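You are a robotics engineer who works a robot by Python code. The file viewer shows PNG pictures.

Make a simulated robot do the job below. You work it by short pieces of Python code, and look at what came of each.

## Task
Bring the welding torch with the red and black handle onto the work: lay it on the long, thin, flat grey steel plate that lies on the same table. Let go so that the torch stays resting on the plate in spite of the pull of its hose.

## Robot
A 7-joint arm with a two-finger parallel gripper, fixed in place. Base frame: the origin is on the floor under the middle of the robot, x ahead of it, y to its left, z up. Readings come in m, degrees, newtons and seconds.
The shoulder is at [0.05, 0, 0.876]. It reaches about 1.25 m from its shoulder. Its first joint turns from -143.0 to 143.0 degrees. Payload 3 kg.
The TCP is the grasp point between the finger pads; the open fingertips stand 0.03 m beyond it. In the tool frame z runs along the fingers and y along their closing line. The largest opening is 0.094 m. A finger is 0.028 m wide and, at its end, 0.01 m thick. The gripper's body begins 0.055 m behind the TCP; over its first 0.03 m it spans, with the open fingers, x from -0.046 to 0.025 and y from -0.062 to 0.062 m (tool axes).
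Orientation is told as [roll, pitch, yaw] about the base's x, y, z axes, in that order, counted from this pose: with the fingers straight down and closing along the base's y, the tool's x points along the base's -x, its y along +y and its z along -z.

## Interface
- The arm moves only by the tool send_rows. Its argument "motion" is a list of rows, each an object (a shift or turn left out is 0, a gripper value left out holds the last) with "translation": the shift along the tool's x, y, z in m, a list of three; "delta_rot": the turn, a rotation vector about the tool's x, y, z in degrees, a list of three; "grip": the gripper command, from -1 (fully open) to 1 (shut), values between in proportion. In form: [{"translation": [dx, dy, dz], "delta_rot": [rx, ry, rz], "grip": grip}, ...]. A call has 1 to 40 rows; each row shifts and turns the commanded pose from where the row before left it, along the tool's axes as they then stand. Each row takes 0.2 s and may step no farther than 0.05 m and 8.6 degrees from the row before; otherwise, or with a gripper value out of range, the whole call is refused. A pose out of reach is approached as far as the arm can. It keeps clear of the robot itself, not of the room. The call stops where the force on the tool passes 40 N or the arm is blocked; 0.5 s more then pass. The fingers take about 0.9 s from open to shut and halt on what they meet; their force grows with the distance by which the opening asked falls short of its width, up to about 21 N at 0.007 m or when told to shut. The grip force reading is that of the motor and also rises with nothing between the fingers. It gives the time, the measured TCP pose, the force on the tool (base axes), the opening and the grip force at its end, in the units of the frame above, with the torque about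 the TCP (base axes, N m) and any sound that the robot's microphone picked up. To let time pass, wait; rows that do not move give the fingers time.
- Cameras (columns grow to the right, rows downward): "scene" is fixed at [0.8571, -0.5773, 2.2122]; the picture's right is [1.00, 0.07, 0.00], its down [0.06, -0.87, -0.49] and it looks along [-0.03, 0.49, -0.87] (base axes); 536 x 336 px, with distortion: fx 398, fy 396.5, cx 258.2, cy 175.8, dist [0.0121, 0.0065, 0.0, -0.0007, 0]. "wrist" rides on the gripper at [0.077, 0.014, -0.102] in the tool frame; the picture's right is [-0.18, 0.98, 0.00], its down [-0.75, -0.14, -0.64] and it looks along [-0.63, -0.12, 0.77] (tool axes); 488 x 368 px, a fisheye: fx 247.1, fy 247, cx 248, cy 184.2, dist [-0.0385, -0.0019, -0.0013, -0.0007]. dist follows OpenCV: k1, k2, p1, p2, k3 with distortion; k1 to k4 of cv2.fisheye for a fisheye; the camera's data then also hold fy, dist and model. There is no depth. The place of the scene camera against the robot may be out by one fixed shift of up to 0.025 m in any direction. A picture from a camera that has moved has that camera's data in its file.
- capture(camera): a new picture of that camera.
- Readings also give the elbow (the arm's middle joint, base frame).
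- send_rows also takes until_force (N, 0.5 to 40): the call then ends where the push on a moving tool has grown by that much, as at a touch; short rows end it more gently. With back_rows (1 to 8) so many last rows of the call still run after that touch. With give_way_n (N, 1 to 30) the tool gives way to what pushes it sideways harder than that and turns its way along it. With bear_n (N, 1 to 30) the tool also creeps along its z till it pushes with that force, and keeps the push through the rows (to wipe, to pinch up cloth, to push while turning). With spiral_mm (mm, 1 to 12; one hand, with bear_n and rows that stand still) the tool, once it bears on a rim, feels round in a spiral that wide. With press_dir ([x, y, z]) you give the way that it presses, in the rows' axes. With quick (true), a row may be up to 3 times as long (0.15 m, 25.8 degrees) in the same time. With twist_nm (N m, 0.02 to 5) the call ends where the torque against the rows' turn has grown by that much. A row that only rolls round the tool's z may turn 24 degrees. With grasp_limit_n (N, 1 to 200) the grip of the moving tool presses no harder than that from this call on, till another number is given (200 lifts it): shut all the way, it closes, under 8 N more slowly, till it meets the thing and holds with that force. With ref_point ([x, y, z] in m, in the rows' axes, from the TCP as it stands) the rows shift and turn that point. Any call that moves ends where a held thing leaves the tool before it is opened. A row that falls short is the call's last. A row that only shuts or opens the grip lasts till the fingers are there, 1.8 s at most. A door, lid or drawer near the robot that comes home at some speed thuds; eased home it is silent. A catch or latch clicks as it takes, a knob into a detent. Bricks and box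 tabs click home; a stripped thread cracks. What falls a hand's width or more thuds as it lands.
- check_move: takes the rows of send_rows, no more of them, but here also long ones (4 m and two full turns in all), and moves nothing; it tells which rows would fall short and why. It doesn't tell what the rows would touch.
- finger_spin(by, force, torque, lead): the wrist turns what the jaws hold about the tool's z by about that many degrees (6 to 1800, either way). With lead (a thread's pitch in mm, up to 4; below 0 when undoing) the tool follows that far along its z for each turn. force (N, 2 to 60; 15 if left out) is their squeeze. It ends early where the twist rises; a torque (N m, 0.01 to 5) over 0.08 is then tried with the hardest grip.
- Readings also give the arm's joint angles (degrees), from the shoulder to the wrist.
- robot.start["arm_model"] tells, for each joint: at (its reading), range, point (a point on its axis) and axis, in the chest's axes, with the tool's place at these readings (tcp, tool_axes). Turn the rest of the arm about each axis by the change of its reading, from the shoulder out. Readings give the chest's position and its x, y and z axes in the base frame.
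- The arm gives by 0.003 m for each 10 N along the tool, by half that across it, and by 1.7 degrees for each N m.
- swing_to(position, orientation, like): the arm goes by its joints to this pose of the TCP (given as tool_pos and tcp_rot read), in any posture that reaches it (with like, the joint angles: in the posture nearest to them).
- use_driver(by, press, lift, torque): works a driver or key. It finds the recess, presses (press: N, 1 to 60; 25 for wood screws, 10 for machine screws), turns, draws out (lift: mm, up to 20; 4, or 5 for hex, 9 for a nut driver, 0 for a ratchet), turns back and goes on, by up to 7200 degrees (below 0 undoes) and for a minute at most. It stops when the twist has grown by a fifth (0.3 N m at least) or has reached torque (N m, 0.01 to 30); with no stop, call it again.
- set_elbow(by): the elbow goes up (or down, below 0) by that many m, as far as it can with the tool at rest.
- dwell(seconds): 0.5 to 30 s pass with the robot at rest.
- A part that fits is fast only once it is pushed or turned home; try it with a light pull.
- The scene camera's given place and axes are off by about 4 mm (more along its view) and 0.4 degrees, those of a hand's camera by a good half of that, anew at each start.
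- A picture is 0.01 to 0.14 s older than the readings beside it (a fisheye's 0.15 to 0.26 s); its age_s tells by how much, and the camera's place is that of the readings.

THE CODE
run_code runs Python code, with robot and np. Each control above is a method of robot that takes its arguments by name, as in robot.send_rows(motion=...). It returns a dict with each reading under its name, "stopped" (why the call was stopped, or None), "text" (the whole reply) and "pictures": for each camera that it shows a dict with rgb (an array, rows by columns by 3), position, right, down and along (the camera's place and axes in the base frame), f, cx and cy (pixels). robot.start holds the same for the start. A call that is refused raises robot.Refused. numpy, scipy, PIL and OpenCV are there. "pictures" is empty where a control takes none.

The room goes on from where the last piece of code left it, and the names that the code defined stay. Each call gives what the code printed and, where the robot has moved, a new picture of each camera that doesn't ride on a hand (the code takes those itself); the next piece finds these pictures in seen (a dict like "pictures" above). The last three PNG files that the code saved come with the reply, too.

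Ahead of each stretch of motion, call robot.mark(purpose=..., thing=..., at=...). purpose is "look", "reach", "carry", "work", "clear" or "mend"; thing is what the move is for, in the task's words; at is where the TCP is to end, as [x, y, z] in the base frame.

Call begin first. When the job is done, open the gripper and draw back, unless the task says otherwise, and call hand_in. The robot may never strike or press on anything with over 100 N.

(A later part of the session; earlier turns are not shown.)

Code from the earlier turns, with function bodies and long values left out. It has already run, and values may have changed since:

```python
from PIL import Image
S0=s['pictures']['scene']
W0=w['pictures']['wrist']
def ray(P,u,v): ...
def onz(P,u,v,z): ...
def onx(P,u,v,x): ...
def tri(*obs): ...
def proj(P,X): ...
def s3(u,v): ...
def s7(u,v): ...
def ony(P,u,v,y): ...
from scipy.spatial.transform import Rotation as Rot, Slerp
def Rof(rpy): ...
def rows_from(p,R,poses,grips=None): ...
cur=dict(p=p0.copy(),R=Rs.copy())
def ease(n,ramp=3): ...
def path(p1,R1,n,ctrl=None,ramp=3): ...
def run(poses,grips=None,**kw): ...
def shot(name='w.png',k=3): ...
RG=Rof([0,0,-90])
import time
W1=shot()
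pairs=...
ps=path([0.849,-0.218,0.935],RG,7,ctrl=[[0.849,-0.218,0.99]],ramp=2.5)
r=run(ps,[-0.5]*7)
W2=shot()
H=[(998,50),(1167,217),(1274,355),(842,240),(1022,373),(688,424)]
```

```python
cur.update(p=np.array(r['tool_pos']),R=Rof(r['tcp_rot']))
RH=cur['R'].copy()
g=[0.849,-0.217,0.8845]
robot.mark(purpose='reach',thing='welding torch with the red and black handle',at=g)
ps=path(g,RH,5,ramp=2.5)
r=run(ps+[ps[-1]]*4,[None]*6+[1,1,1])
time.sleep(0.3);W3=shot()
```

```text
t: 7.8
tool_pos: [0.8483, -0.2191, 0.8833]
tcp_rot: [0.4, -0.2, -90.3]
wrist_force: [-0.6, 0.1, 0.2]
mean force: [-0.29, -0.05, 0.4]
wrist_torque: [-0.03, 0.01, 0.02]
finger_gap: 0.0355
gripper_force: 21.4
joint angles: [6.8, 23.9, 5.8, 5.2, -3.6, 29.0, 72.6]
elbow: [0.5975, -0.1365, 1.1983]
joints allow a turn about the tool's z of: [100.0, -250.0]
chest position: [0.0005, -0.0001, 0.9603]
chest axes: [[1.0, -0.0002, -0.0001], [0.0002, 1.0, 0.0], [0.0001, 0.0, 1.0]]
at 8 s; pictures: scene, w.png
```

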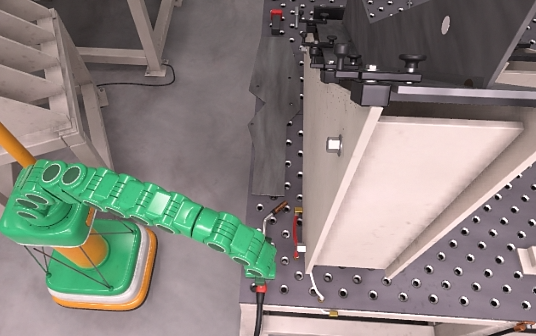

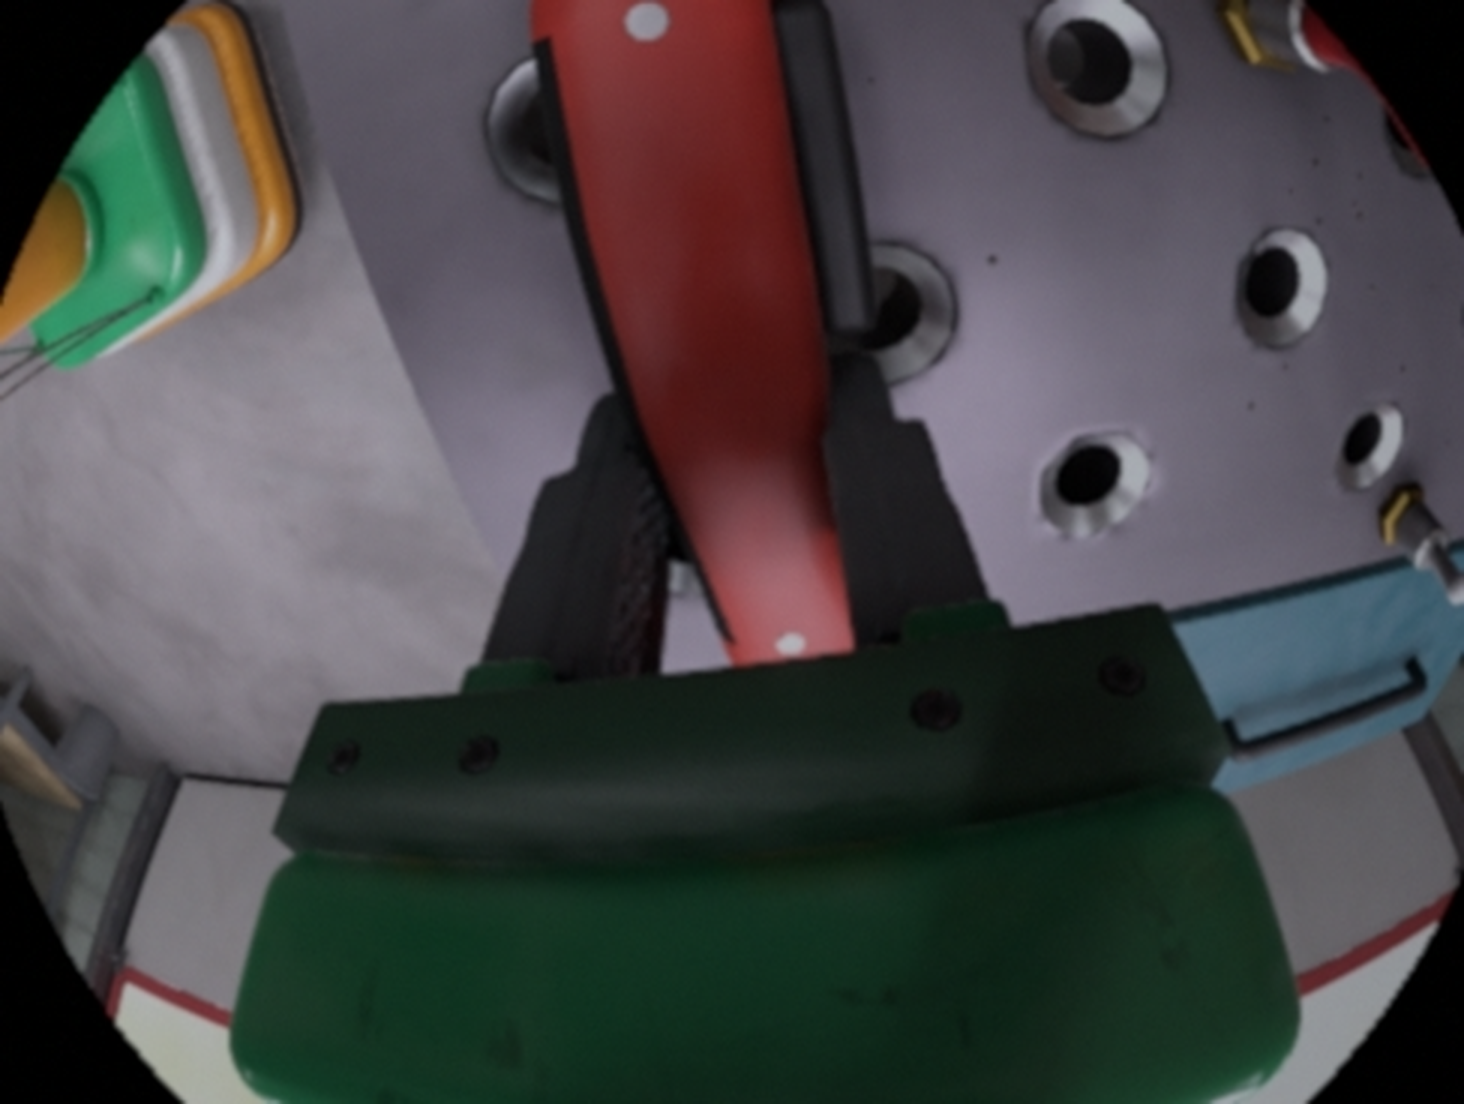

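```python
t=[0.846,-0.205,0.945]
robot.mark(purpose='carry',thing='welding torch with the red and black handle',at=t)
r=run(path(t,RH,6,ctrl=[[0.849,-0.217,0.93]],ramp=2.5))
time.sleep(0.3);W4=shot(k=2)
def sshot(box=(210,90,350,336),k=5,name='s.png'):
    P=robot.capture(camera='scene')['pictures']['scene']
    Image.fromarray(P['rgb']).crop(box).resize(((box[2]-box[0])*k,(box[3]-box[1])*k),Image.LANCZOS).save(name);return P
S4=sshot()
```

```text
t: 9.3
tool_pos: [0.8432, -0.2052, 0.9439]
tcp_rot: [0.1, -0.5, -90.2]
wrist_force: [0.0, -0.6, -8.8]
wrist_torque: [-0.13, 0.02, 0.04]
finger_gap: 0.0355
gripper_force: 21.0
joint angles: [6.3, 22.6, 5.4, 4.7, -4.4, 30.9, 73.7]
elbow: [0.5875, -0.128, 1.241]
joints allow a turn about the tool's z of: [100.0, -250.0]
chest position: [0.0006, -0.0001, 0.9603]
chest axes: [[1.0, -0.0002, -0.0002], [0.0002, 1.0, 0.0], [0.0002, 0.0, 1.0]]
at 10 s; pictures: scene, w.png, s.png
```

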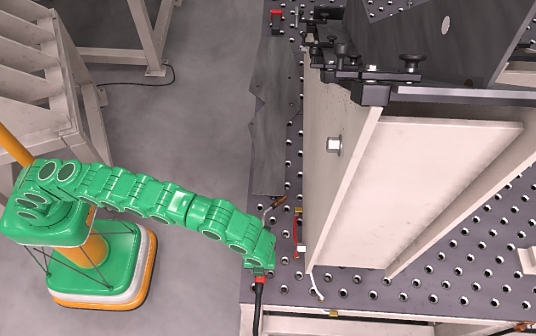

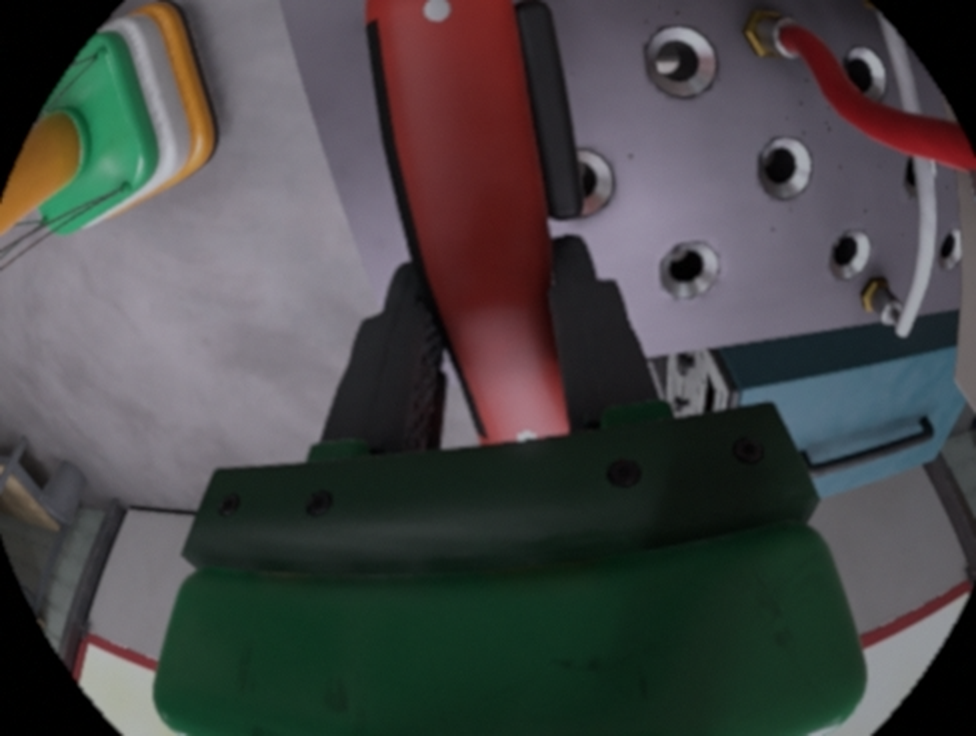

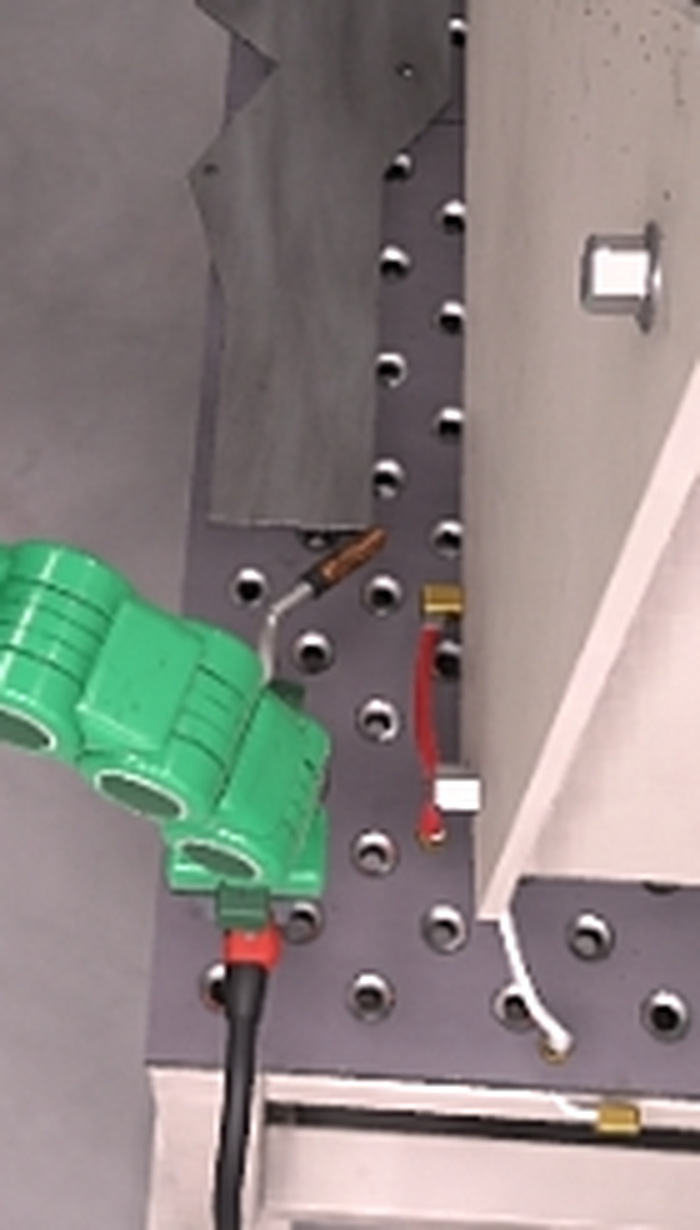

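```python
def tipc(P,box):
    a=P['rgb'][box[1]:box[3],box[0]:box[2]].astype(float)
    m=np.clip(a[...,0]-a[...,2]-15,0,None)*(a[...,0]>a[...,1]*1.25)
    v,u=np.mgrid[box[1]:box[3],box[0]:box[2]];return (m*u).sum()/m.sum(),(m*v).sum()/m.sum()
c0=tipc(S0,(268,190,291,220));c4=tipc(S4,(268,188,291,220))
n0=onz(S0,*c0,0.86);print(c0,c4,n0)
print(ony(S4,*c4,n0[1]+0.0135),ony(S4,*c4,n0[1]+0.011))
print('screws before',onx(W3,*s3(646,21),0.8511),onz(W3,*s3(646,21),0.880),onz(W3,*s3(790,643),0.8827))
print('screws now',onz(W4,218.3,4.7,0.9406),onz(W4,263.3,218,0.9433))
```

```text
(np.float64(280.20865345733927), np.float64(206.53538212697129)) (np.float64(280.0397590361446), np.float64(200.5582329317269)) [0.898 0.063 0.86 ]
[0.8958 0.0765 0.8832] [0.8956 0.074  0.8883]
screws before [ 0.8511 -0.1353  0.8824] [ 0.8508 -0.1351  0.88  ] [ 0.8512 -0.251   0.8827]
screws now [ 0.8486 -0.1215  0.9406] [ 0.8471 -0.2422  0.9433]
at 10 s; pictures: none, as the robot has not moved
```

```python
t=[0.846,0.02,0.975]
robot.mark(purpose='carry',thing='welding torch with the red and black handle',at=t)
r=run(path(t,RH,12,ctrl=[[0.846,-0.18,0.975],[0.846,-0.08,0.975]]))
time.sleep(0.3);W5=shot(k=2);S5=sshot()
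```

```text
t: 12.5
tool_pos: [0.8446, 0.0184, 0.9744]
tcp_rot: [0.1, -0.6, -90.1]
wrist_force: [0.5, -4.1, -8.9]
wrist_torque: [-0.32, 0.06, 0.18]
finger_gap: 0.0358
gripper_force: 20.7
joint angles: [-3.2, 20.3, 1.1, 7.3, -1.7, 30.0, 91.4]
elbow: [0.5821, 0.0163, 1.2811]
joints allow a turn about the tool's z of: [80.0, -270.0]
chest position: [0.0006, -0.0001, 0.9603]
chest axes: [[1.0, -0.0002, -0.0002], [0.0002, 1.0, 0.0], [0.0002, 0.0, 1.0]]
at 13 s; pictures: scene, w.png, s.png
```

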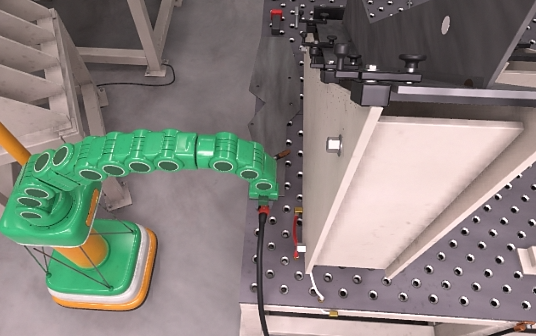

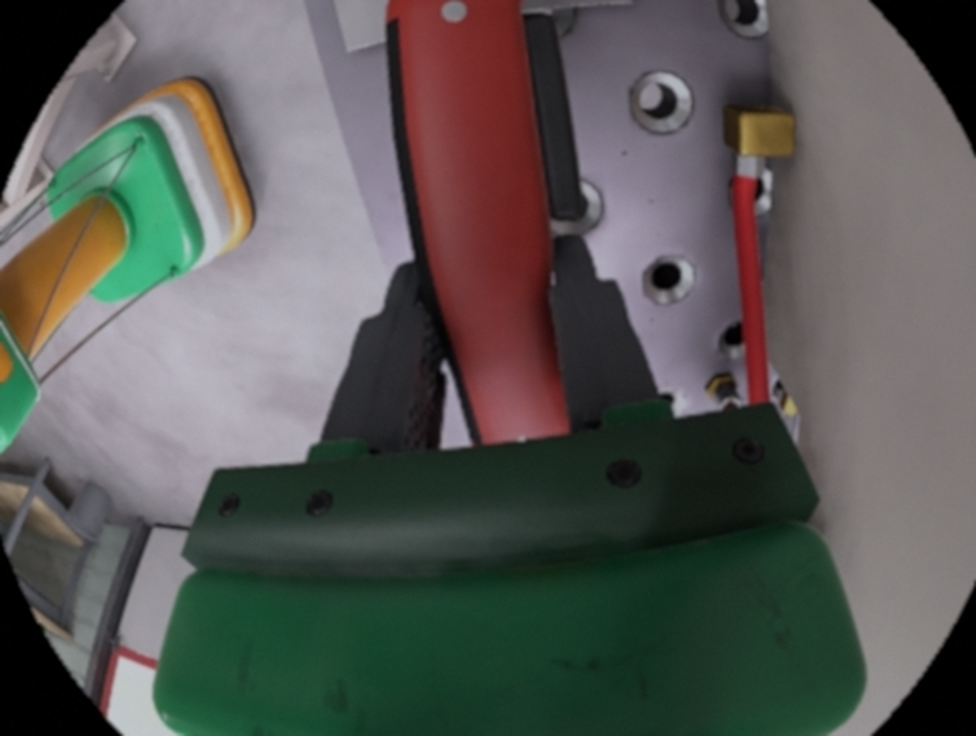

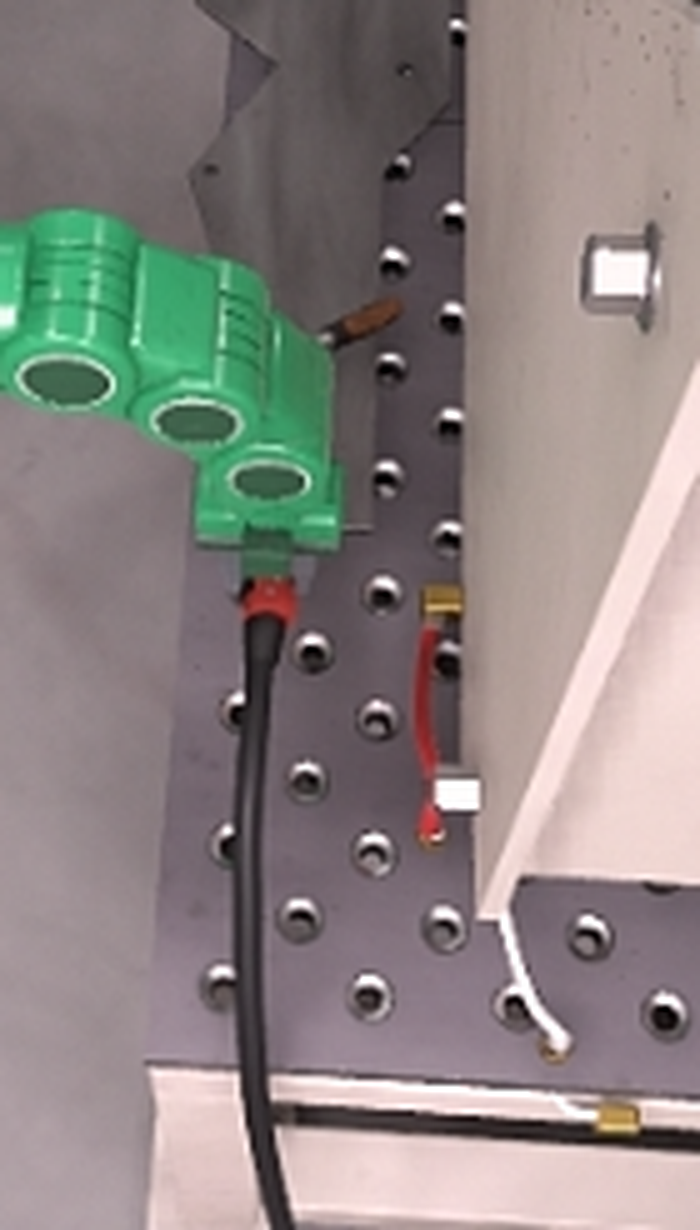

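```python
c5=tipc(S5,(272,142,295,165));print(c5,[ony(S5,*c5,y) for y in(0.30,0.295,0.29,0.28)])
print('plate corners',onz(W5,173.5,25,0.853),onz(W5,316,2,0.853))
print('holes',onz(W5,330.5,50.5,0.849),onz(W5,334,139.5,0.849))
print('screw',[onz(W5,226.5,5.5,z) for z in (0.97,0.96,0.95)])
im=np.hstack([P['rgb'][0:230,170:310] for P in(W3,W4,W5)]);Image.fromarray(im).resize((420*4,230*4),Image.BICUBIC).save('w.png')
im=np.hstack([S0['rgb'][185:336,235:315],S4['rgb'][180:331,235:315],S5['rgb'][135:286,235:315]]);Image.fromarray(im).resize((240*6,151*6),Image.BICUBIC).save('s.png')
```

```text
(np.float64(284.0902406417112), np.float64(152.94919786096256)) [array([0.9045, 0.3   , 0.8654]), array([0.9042, 0.295 , 0.873 ]), array([0.9039, 0.29  , 0.8807]), array([0.9034, 0.28  , 0.8961])]
plate corners [0.7943 0.1022 0.853 ] [0.9207 0.1006 0.853 ]
holes [0.9298 0.0513 0.849 ] [ 0.9296 -0.0491  0.849 ]
screw [array([0.8518, 0.1017, 0.97  ]), array([0.8511, 0.1022, 0.96  ]), array([0.8504, 0.1027, 0.95  ])]
at 13 s; pictures: w.png, s.png
```

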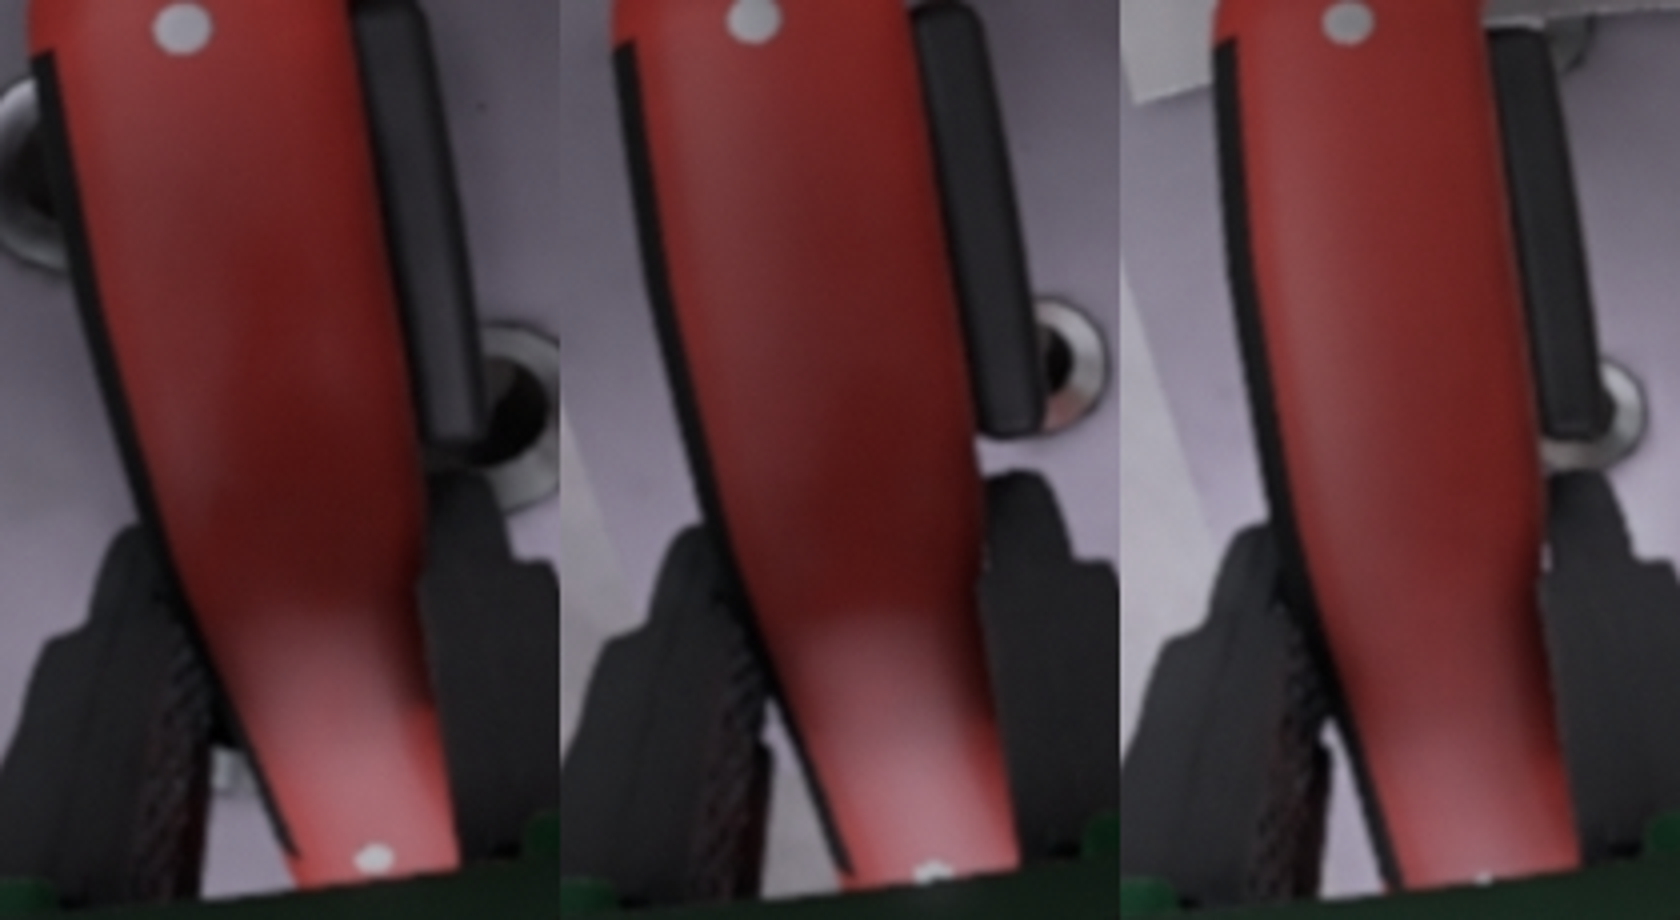

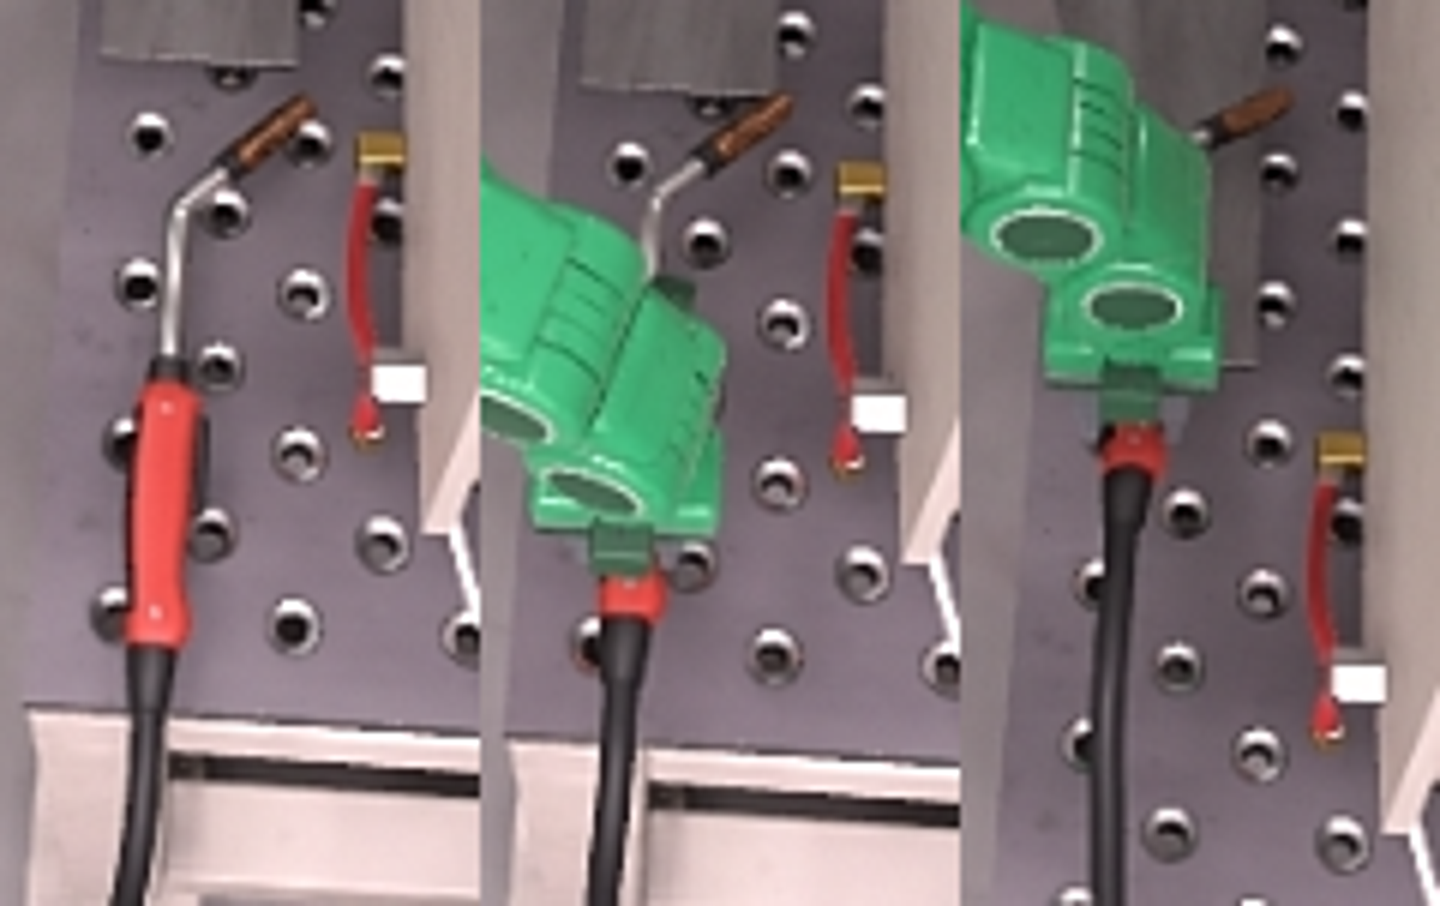

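```python
for p in[(66,245),(75,215),(90,185),(100,163),(112,146),(128,138)]:
    print(p,onx(W0,*p,0.85),ony(W0,*p,-0.45),onz(W0,*p,0.01))
print('machine top corner',tri((W4,369,196),(W3,*s3(1176,625))))
for z in(0.4,0.6,0.8): print(z,onz(W4,369,196,z),onz(W4,345,190,z),onz(W0,57,246.5,z))
a=W0['rgb'][110:270,45:175].astype(float);a=(255*(a/255)**0.7).astype('uint8')
Image.fromarray(a).resize((130*7,160*7),Image.BICUBIC).rotate(180).save('w.png')
```

```text
(66, 245) [ 0.85   -0.4     0.8099] [ 0.8811 -0.45    0.785 ] [ 1.8469 -2.006   0.01  ]
(75, 215) [ 0.85   -0.4446  0.6585] [ 0.8532 -0.45    0.6549] [ 1.4204 -1.4198  0.01  ]
(90, 185) [ 0.85   -0.4684  0.4713] [ 0.8395 -0.45    0.4876] [ 1.1475 -0.9927  0.01  ]
(100, 163) [ 0.85   -0.5123  0.2906] [ 0.8165 -0.45    0.3559] [ 0.9938 -0.7797  0.01  ]
(112, 146) [ 0.85   -0.5198  0.1266] [ 0.8128 -0.45    0.2127] [ 0.9004 -0.6144  0.01  ]
(128, 138) [ 0.85   -0.4268  0.0805] [ 0.8639 -0.45    0.047 ] [ 0.8792 -0.4756  0.01  ]
machine top corner (array([ 0.9901, -0.3628,  0.8145]), [0.0103, 0.0103])
0.4 [ 1.2178 -0.8184  0.4   ] [ 1.108  -0.7632  0.4   ] [ 1.3821 -1.3788  0.4   ]
0.6 [ 1.1066 -0.6046  0.6   ] [ 1.0308 -0.5665  0.6   ] [ 1.1273 -0.9369  0.6   ]
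0.8 [ 0.9954 -0.3908  0.8   ] [ 0.9536 -0.3698  0.8   ] [ 0.8726 -0.495   0.8   ]
at 13 s; pictures: w.png
```

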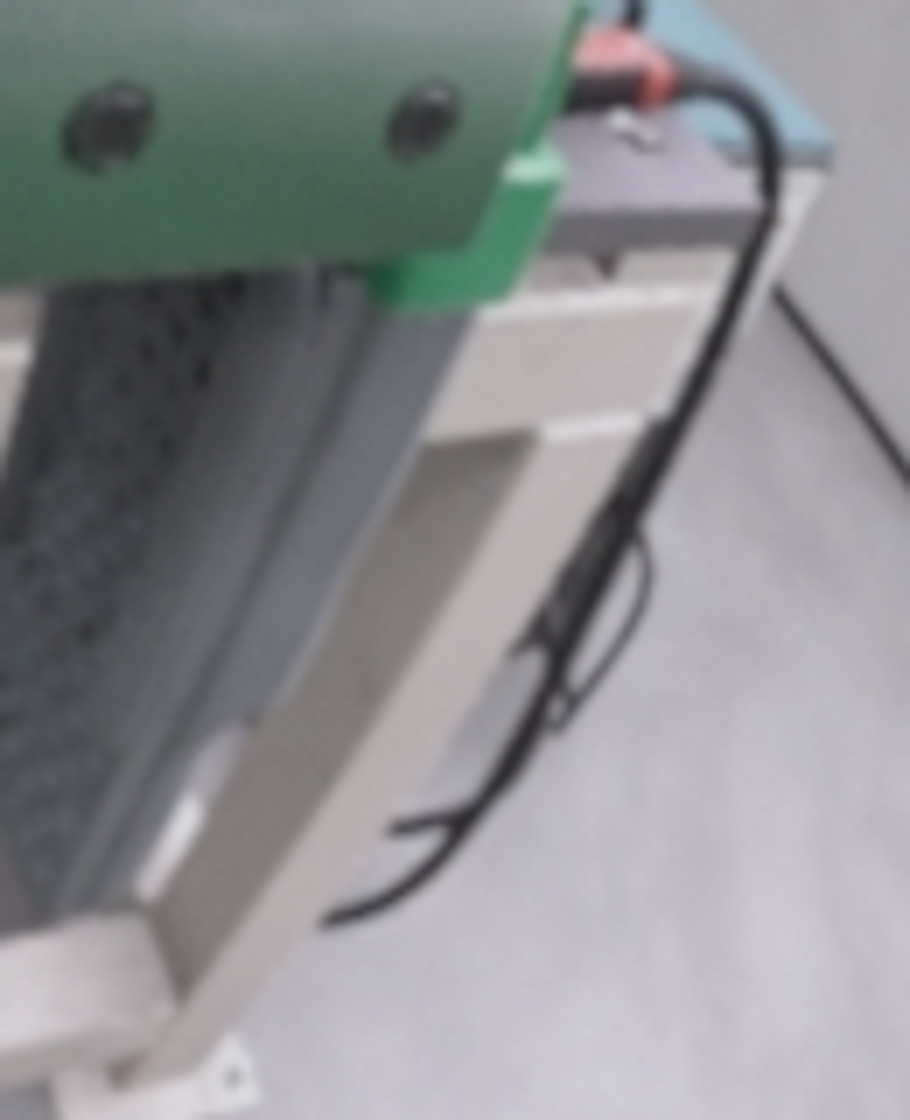

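```python
t=[0.851,0.27,0.968]
RC=Rot.from_euler('xz',[5,3],degrees=True).as_matrix()@RH
robot.mark(purpose='carry',thing='welding torch with the red and black handle',at=t)
ps=path(t,RC,14,ctrl=[[0.848,0.15,0.978]])
sl=Slerp([0,1],Rot.from_matrix([RH,RC]))
ps=[(p,sl(min(1,(i+1)/6)).as_matrix()) for i,(p,_) in enumerate(ps)]
r=run(ps)
time.sleep(0.3);W6=shot(k=2);S6=sshot((210,70,350,336))
```

```text
t: 16.2
tool_pos: [0.8504, 0.2689, 0.9683]
tcp_rot: [0.4, 4.8, -87.0]
wrist_force: [-0.1, -4.4, -6.7]
wrist_torque: [-0.12, -0.02, 0.11]
finger_gap: 0.0358
gripper_force: 21.3
joint angles: [-14.5, 24.6, -1.6, 0.6, 5.6, 34.0, 105.7]
elbow: [0.5949, 0.1592, 1.2228]
joints allow a turn about the tool's z of: [70.0, -280.0]
chest position: [0.0006, -0.0001, 0.9603]
chest axes: [[1.0, -0.0002, -0.0002], [0.0002, 1.0, 0.0], [0.0002, 0.0, 1.0]]
at 17 s; pictures: scene, w.png, s.png
```

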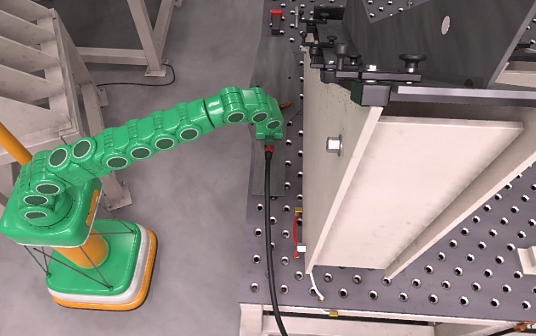

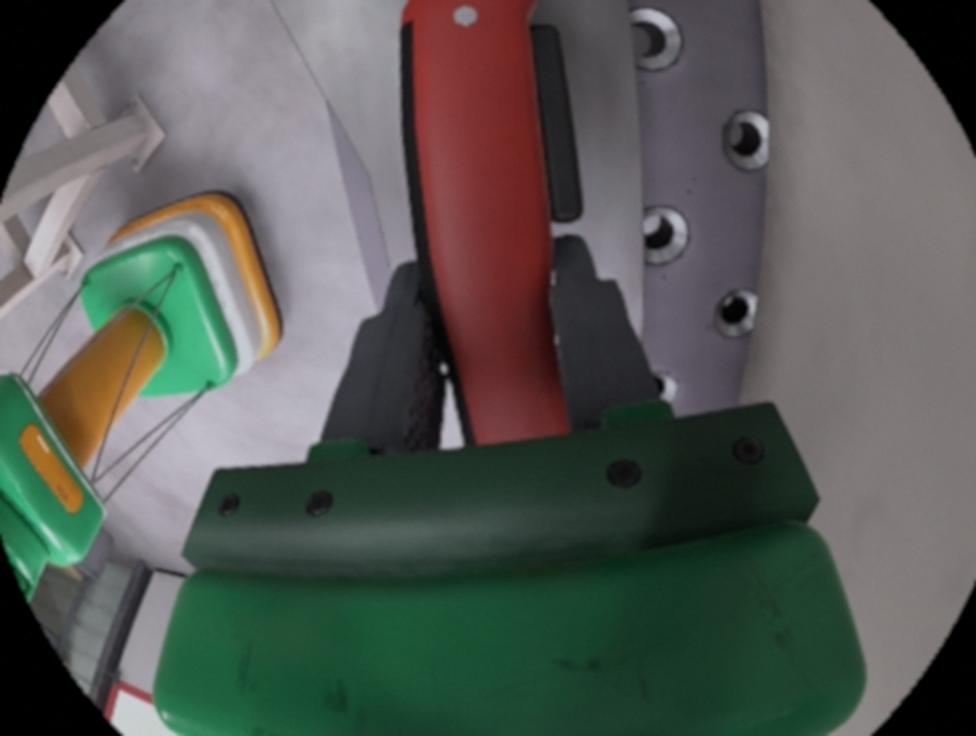

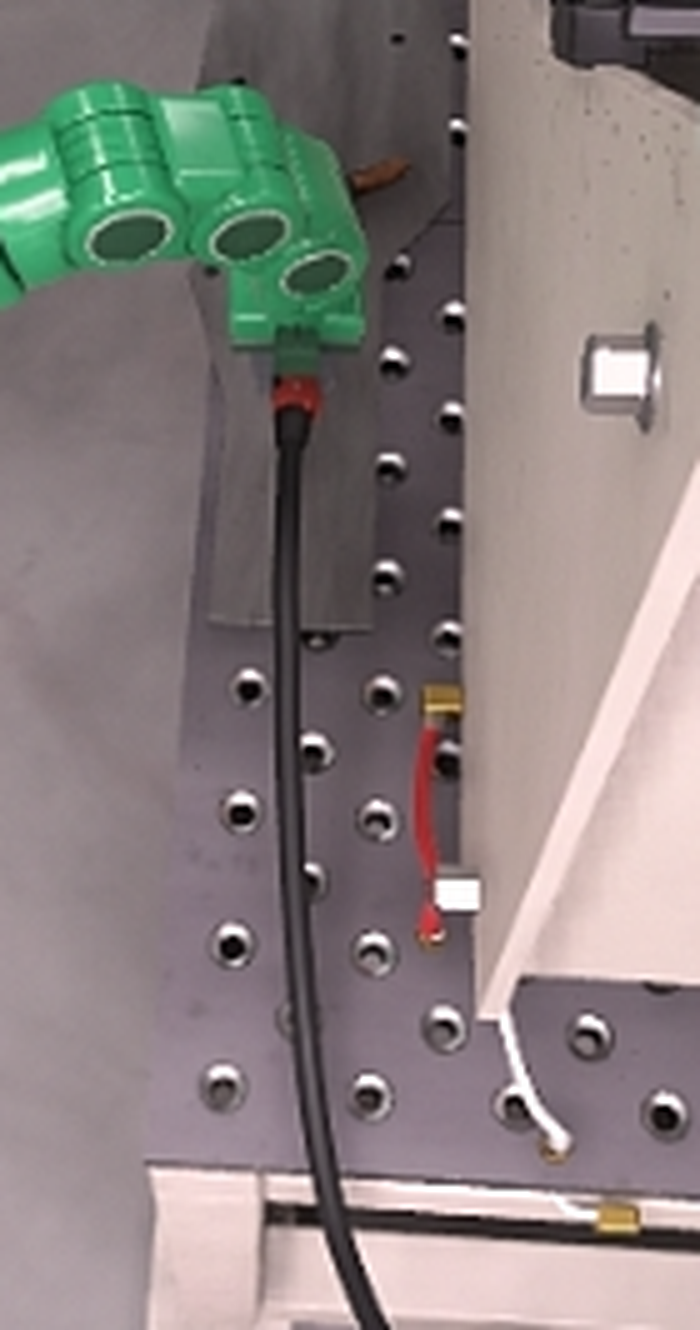

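```python
RP=Rot.from_euler('z',3,degrees=True).as_matrix()@RH
robot.mark(purpose='carry',thing='welding torch with the red and black handle',at=[0.852,0.252,0.888])
r=run(path([0.852,0.252,0.899],RP,9,ctrl=[[0.852,0.255,0.935]]))
r=run(path([0.852,0.252,0.883],RP,8,ramp=1),until_force=7)
time.sleep(0.3);W7=shot(k=2);S7=sshot((210,70,350,336))
```

```text
t: 18.9
tool_pos: [0.8505, 0.251, 0.8985]
tcp_rot: [0.7, 0.4, -87.4]
wrist_force: [1.2, 0.3, -3.9]
wrist_torque: [-0.01, -0.18, -0.05]
finger_gap: 0.0357
gripper_force: 21.1
joint angles: [-13.8, 24.4, -2.4, 3.8, 1.6, 30.3, 105.8]
elbow: [0.5998, 0.1634, 1.1979]
joints allow a turn about the tool's z of: [70.0, -280.0]
chest position: [0.0005, 0.0, 0.9603]
chest axes: [[1.0, -0.0002, -0.0002], [0.0002, 1.0, -0.0001], [0.0002, 0.0001, 1.0]]
t: 20.4
tool_pos: [0.8507, 0.2495, 0.8967]
tcp_rot: [0.5, 0.3, -87.3]
wrist_force: [-0.2, -1.2, -3.7]
wrist_torque: [0.02, -0.15, 0.09]
finger_gap: 0.0355
gripper_force: 21.3
joint angles: [-13.8, 24.5, -2.4, 3.8, 1.6, 30.3, 105.6]
elbow: [0.5969, 0.1656, 1.1974]
joints allow a turn about the tool's z of: [70.0, -280.0]
chest position: [0.0005, 0.0, 0.9603]
chest axes: [[1.0, -0.0002, -0.0001], [0.0002, 1.0, -0.0001], [0.0001, 0.0001, 1.0]]
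stopped in row 5: the force on the tool changed by as much as was asked; the commanded pose now lies on the row's line, as far along as the tool got
at 20 s; pictures: scene, w.png, s.png
```

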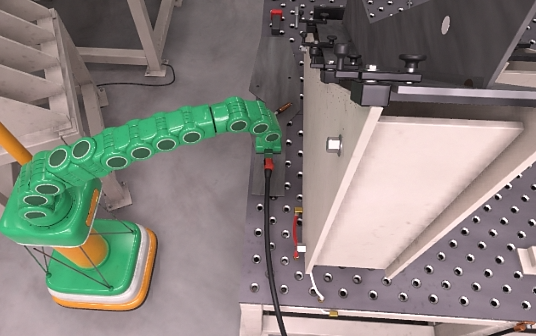

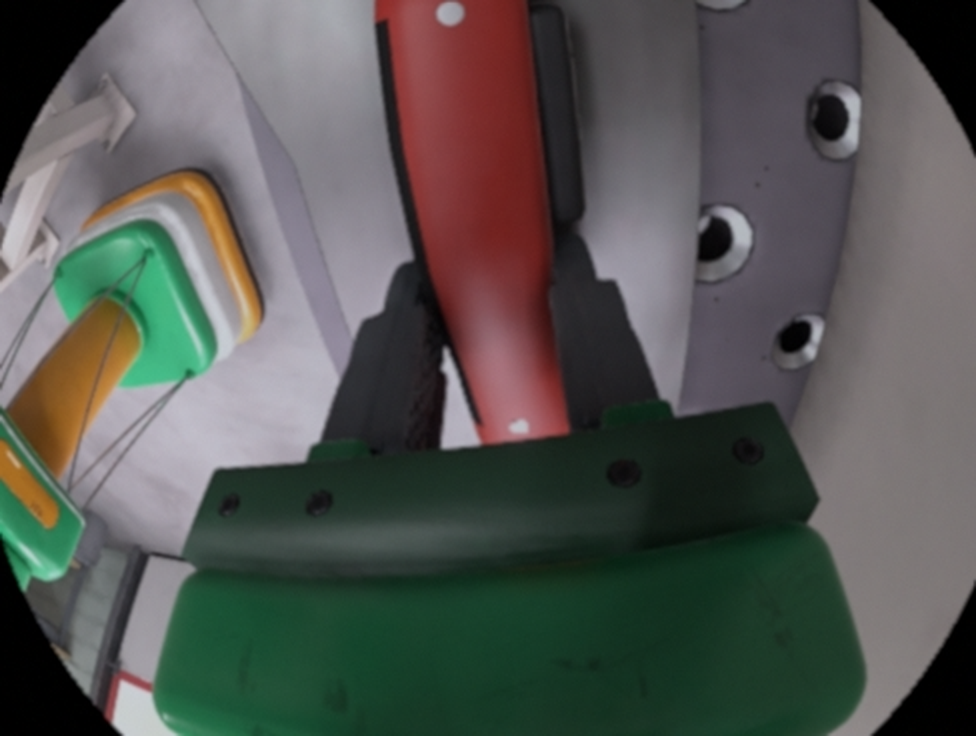

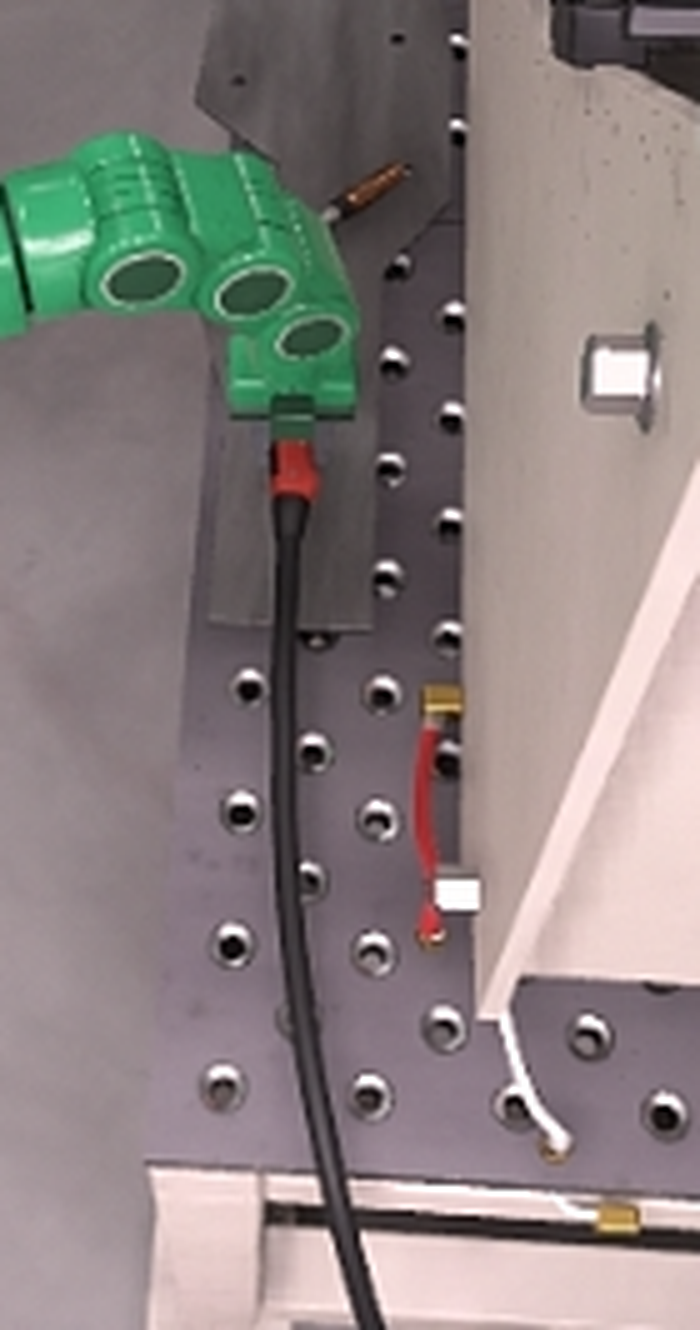

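```python
RP=cur['R'].copy()
t=cur['p']+[0,0,-0.002]
robot.mark(purpose='carry',thing='welding torch with the red and black handle',at=t.tolist())
ps=path(t,RP,2,ramp=1)
r=run(ps+[ps[-1]]*2)
```

```text
t: 21.3
tool_pos: [0.8504, 0.2495, 0.8962]
tcp_rot: [0.5, 0.4, -87.3]
wrist_force: [0.4, -0.7, 0.3]
mean force: [-0.58, -0.64, 0.69]
wrist_torque: [0.11, -0.13, -0.04]
finger_gap: 0.0355
gripper_force: 20.8
joint angles: [-13.8, 24.5, -2.4, 3.8, 1.6, 30.2, 105.6]
elbow: [0.5969, 0.1656, 1.1974]
joints allow a turn about the tool's z of: [70.0, -280.0]
chest position: [0.0005, 0.0, 0.9603]
chest axes: [[1.0, -0.0002, -0.0001], [0.0002, 1.0, -0.0001], [0.0001, 0.0001, 1.0]]
at 21 s; pictures: scene
```

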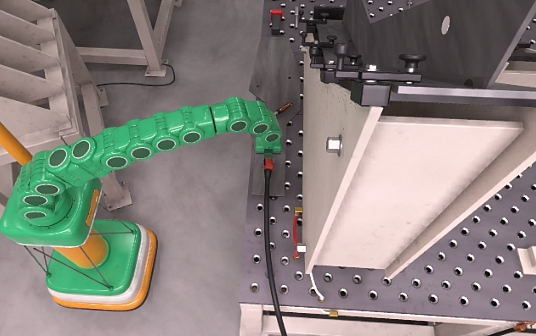

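```python
robot.mark(purpose='clear',thing='welding torch with the red and black handle',at=cur['p'].tolist())
here=(cur['p'].copy(),RP)
r=run([here]*3,[0.15,-0.15,-0.5])
W8=shot(k=2);S8=sshot((210,70,350,336))
```

```text
t: 23.1
tool_pos: [0.8513, 0.2508, 0.8939]
tcp_rot: [0.7, 0.2, -87.2]
wrist_force: [0.3, -0.2, -0.6]
mean force: [0.1, 0.03, -0.58]
wrist_torque: [0.03, 0.0, 0.01]
finger_gap: 0.0707
gripper_force: 0.0
joint angles: [-13.8, 24.4, -2.4, 4.0, 1.4, 30.0, 105.6]
elbow: [0.5988, 0.1666, 1.2007]
joints allow a turn about the tool's z of: [70.0, -280.0]
chest position: [0.0005, 0.0, 0.9603]
chest axes: [[1.0, -0.0002, -0.0001], [0.0002, 1.0, -0.0001], [0.0001, 0.0001, 1.0]]
at 23 s; pictures: scene, w.png, s.png
```

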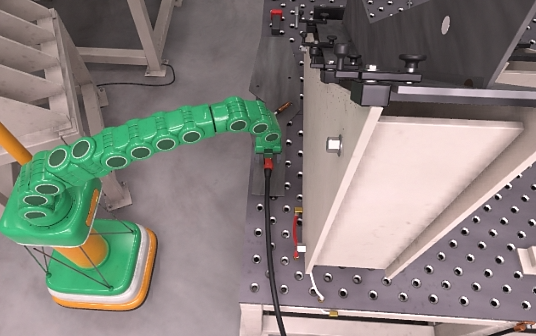

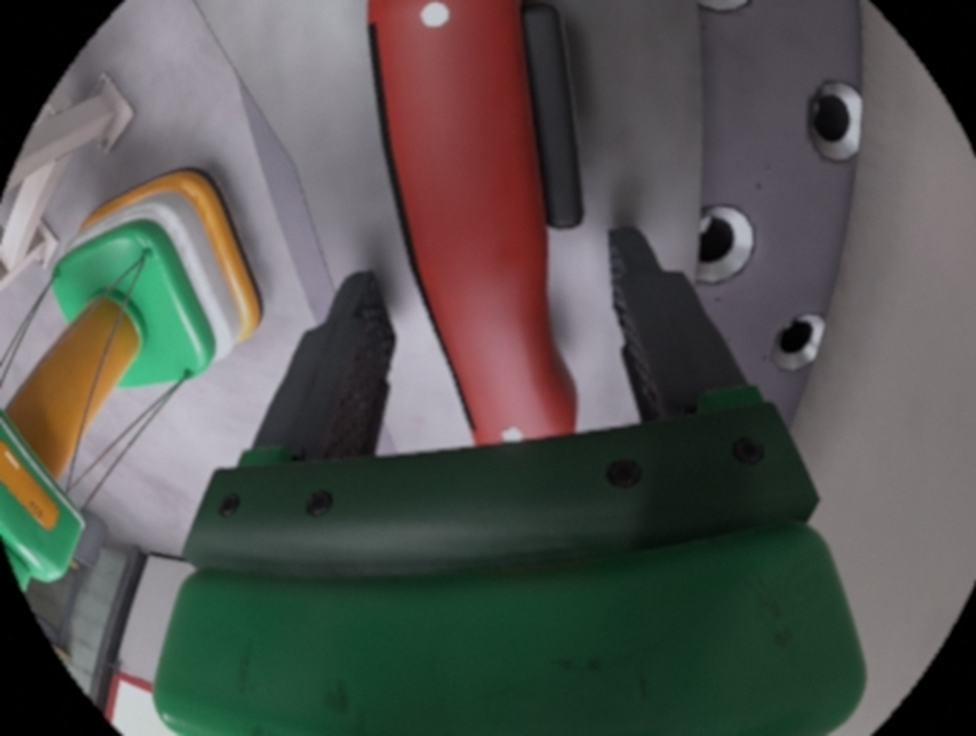

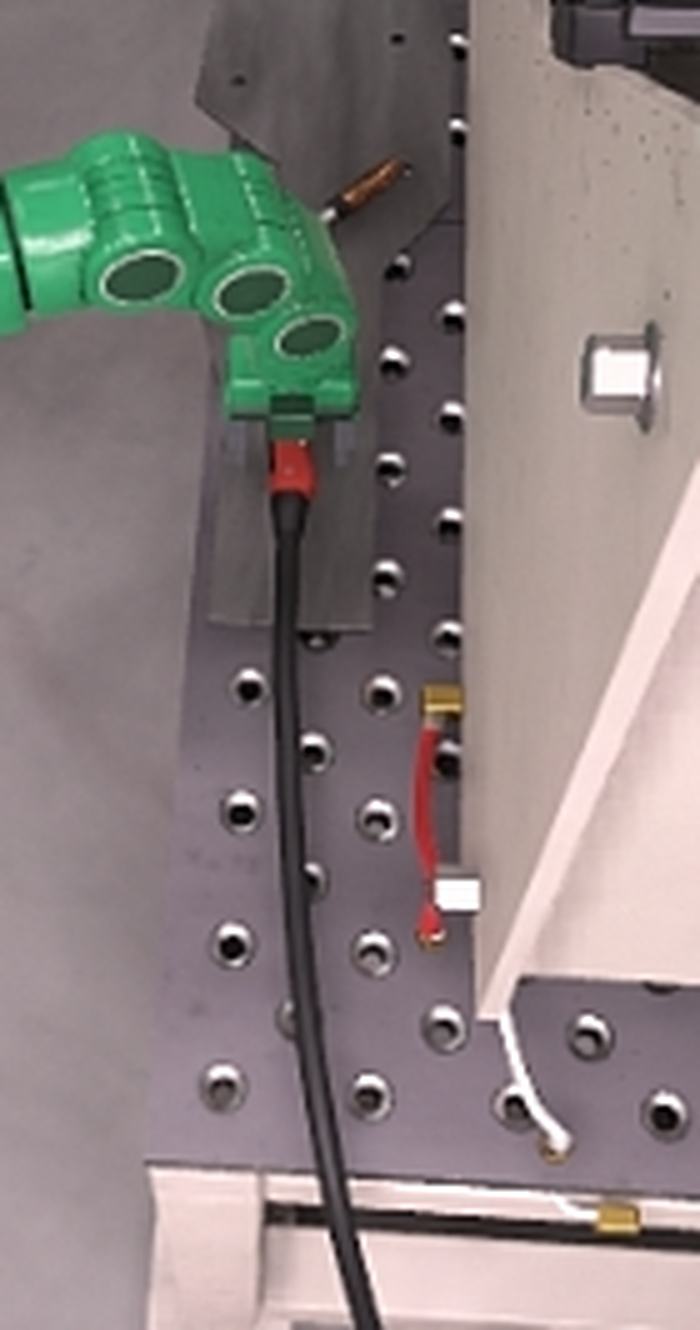

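```python
t=[0.70,0.22,1.06]
robot.mark(purpose='clear',thing='welding torch with the red and black handle',at=t)
ps=path(t,RP,11,ctrl=[[0.851,0.25,1.0],[0.84,0.248,1.04]])
r=run(ps,[None]*2+[-1]*9)
S9=robot.capture(camera='scene')['pictures']['scene']
print(robot.dwell(seconds=3)['text'])
S10=sshot((210,70,350,336))
def redc(P,box):
    a=P['rgb'][box[1]:box[3],box[0]:box[2]].astype(float)
    m=np.clip(a[...,0]-a[...,1]-40,0,None);v,u=np.mgrid[box[1]:box[3],box[0]:box[2]];return (m*u).sum()/m.sum(),(m*v).sum()/m.sum()
for P in(S9,S10): print(redc(P,(255,125,285,180)),tipc(P,(272,95,297,118)))
Image.fromarray(np.hstack([S0['rgb'][:,225:365],S10['rgb'][:,225:365]])).resize((280*4,336*4),Image.LANCZOS).save('cmp.png')
```

```text
t: 25.8
tool_pos: [0.7023, 0.2215, 1.0605]
tcp_rot: [0.4, -0.2, -87.2]
wrist_force: [0.7, 0.2, -0.2]
wrist_torque: [-0.02, 0.01, 0.07]
finger_gap: 0.0935
gripper_force: 0.0
joint angles: [-15.7, 13.0, -2.4, 14.5, 3.5, 27.5, 105.5]
elbow: [0.4586, 0.1444, 1.3936]
joints allow a turn about the tool's z of: [60.0, -280.0]
chest position: [0.0005, 0.0, 0.9603]
chest axes: [[1.0, -0.0002, -0.0001], [0.0002, 1.0, 0.0], [0.0001, 0.0, 1.0]]
t: 28.8
tool_pos: [0.7027, 0.2215, 1.0608]
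tcp_rot: [0.3, -0.2, -87.2]
wrist_force: [0.0, 0.6, 0.6]
mean force: [-0.09, -0.02, 0.04]
wrist_torque: [0.02, 0.02, 0.0]
finger_gap: 0.0935
gripper_force: 0.0
joint angles: [-15.6, 13.1, -2.4, 14.4, 3.5, 27.6, 105.5]
elbow: [0.4583, 0.1405, 1.3943]
chest position: [0.0005, 0.0, 0.9603]
chest axes: [[1.0, -0.0002, -0.0001], [0.0002, 1.0, -0.0001], [0.0001, 0.0001, 1.0]]
(np.float64(268.1397790055249), np.float64(152.33621853898097)) (np.float64(283.8293269230769), np.float64(106.16826923076923))
(np.float64(268.1381116726242), np.float64(152.33994823123382)) (np.float64(283.84743742550654), np.float64(106.18533969010727))
at 29 s; pictures: scene, s.png, cmp.png
```

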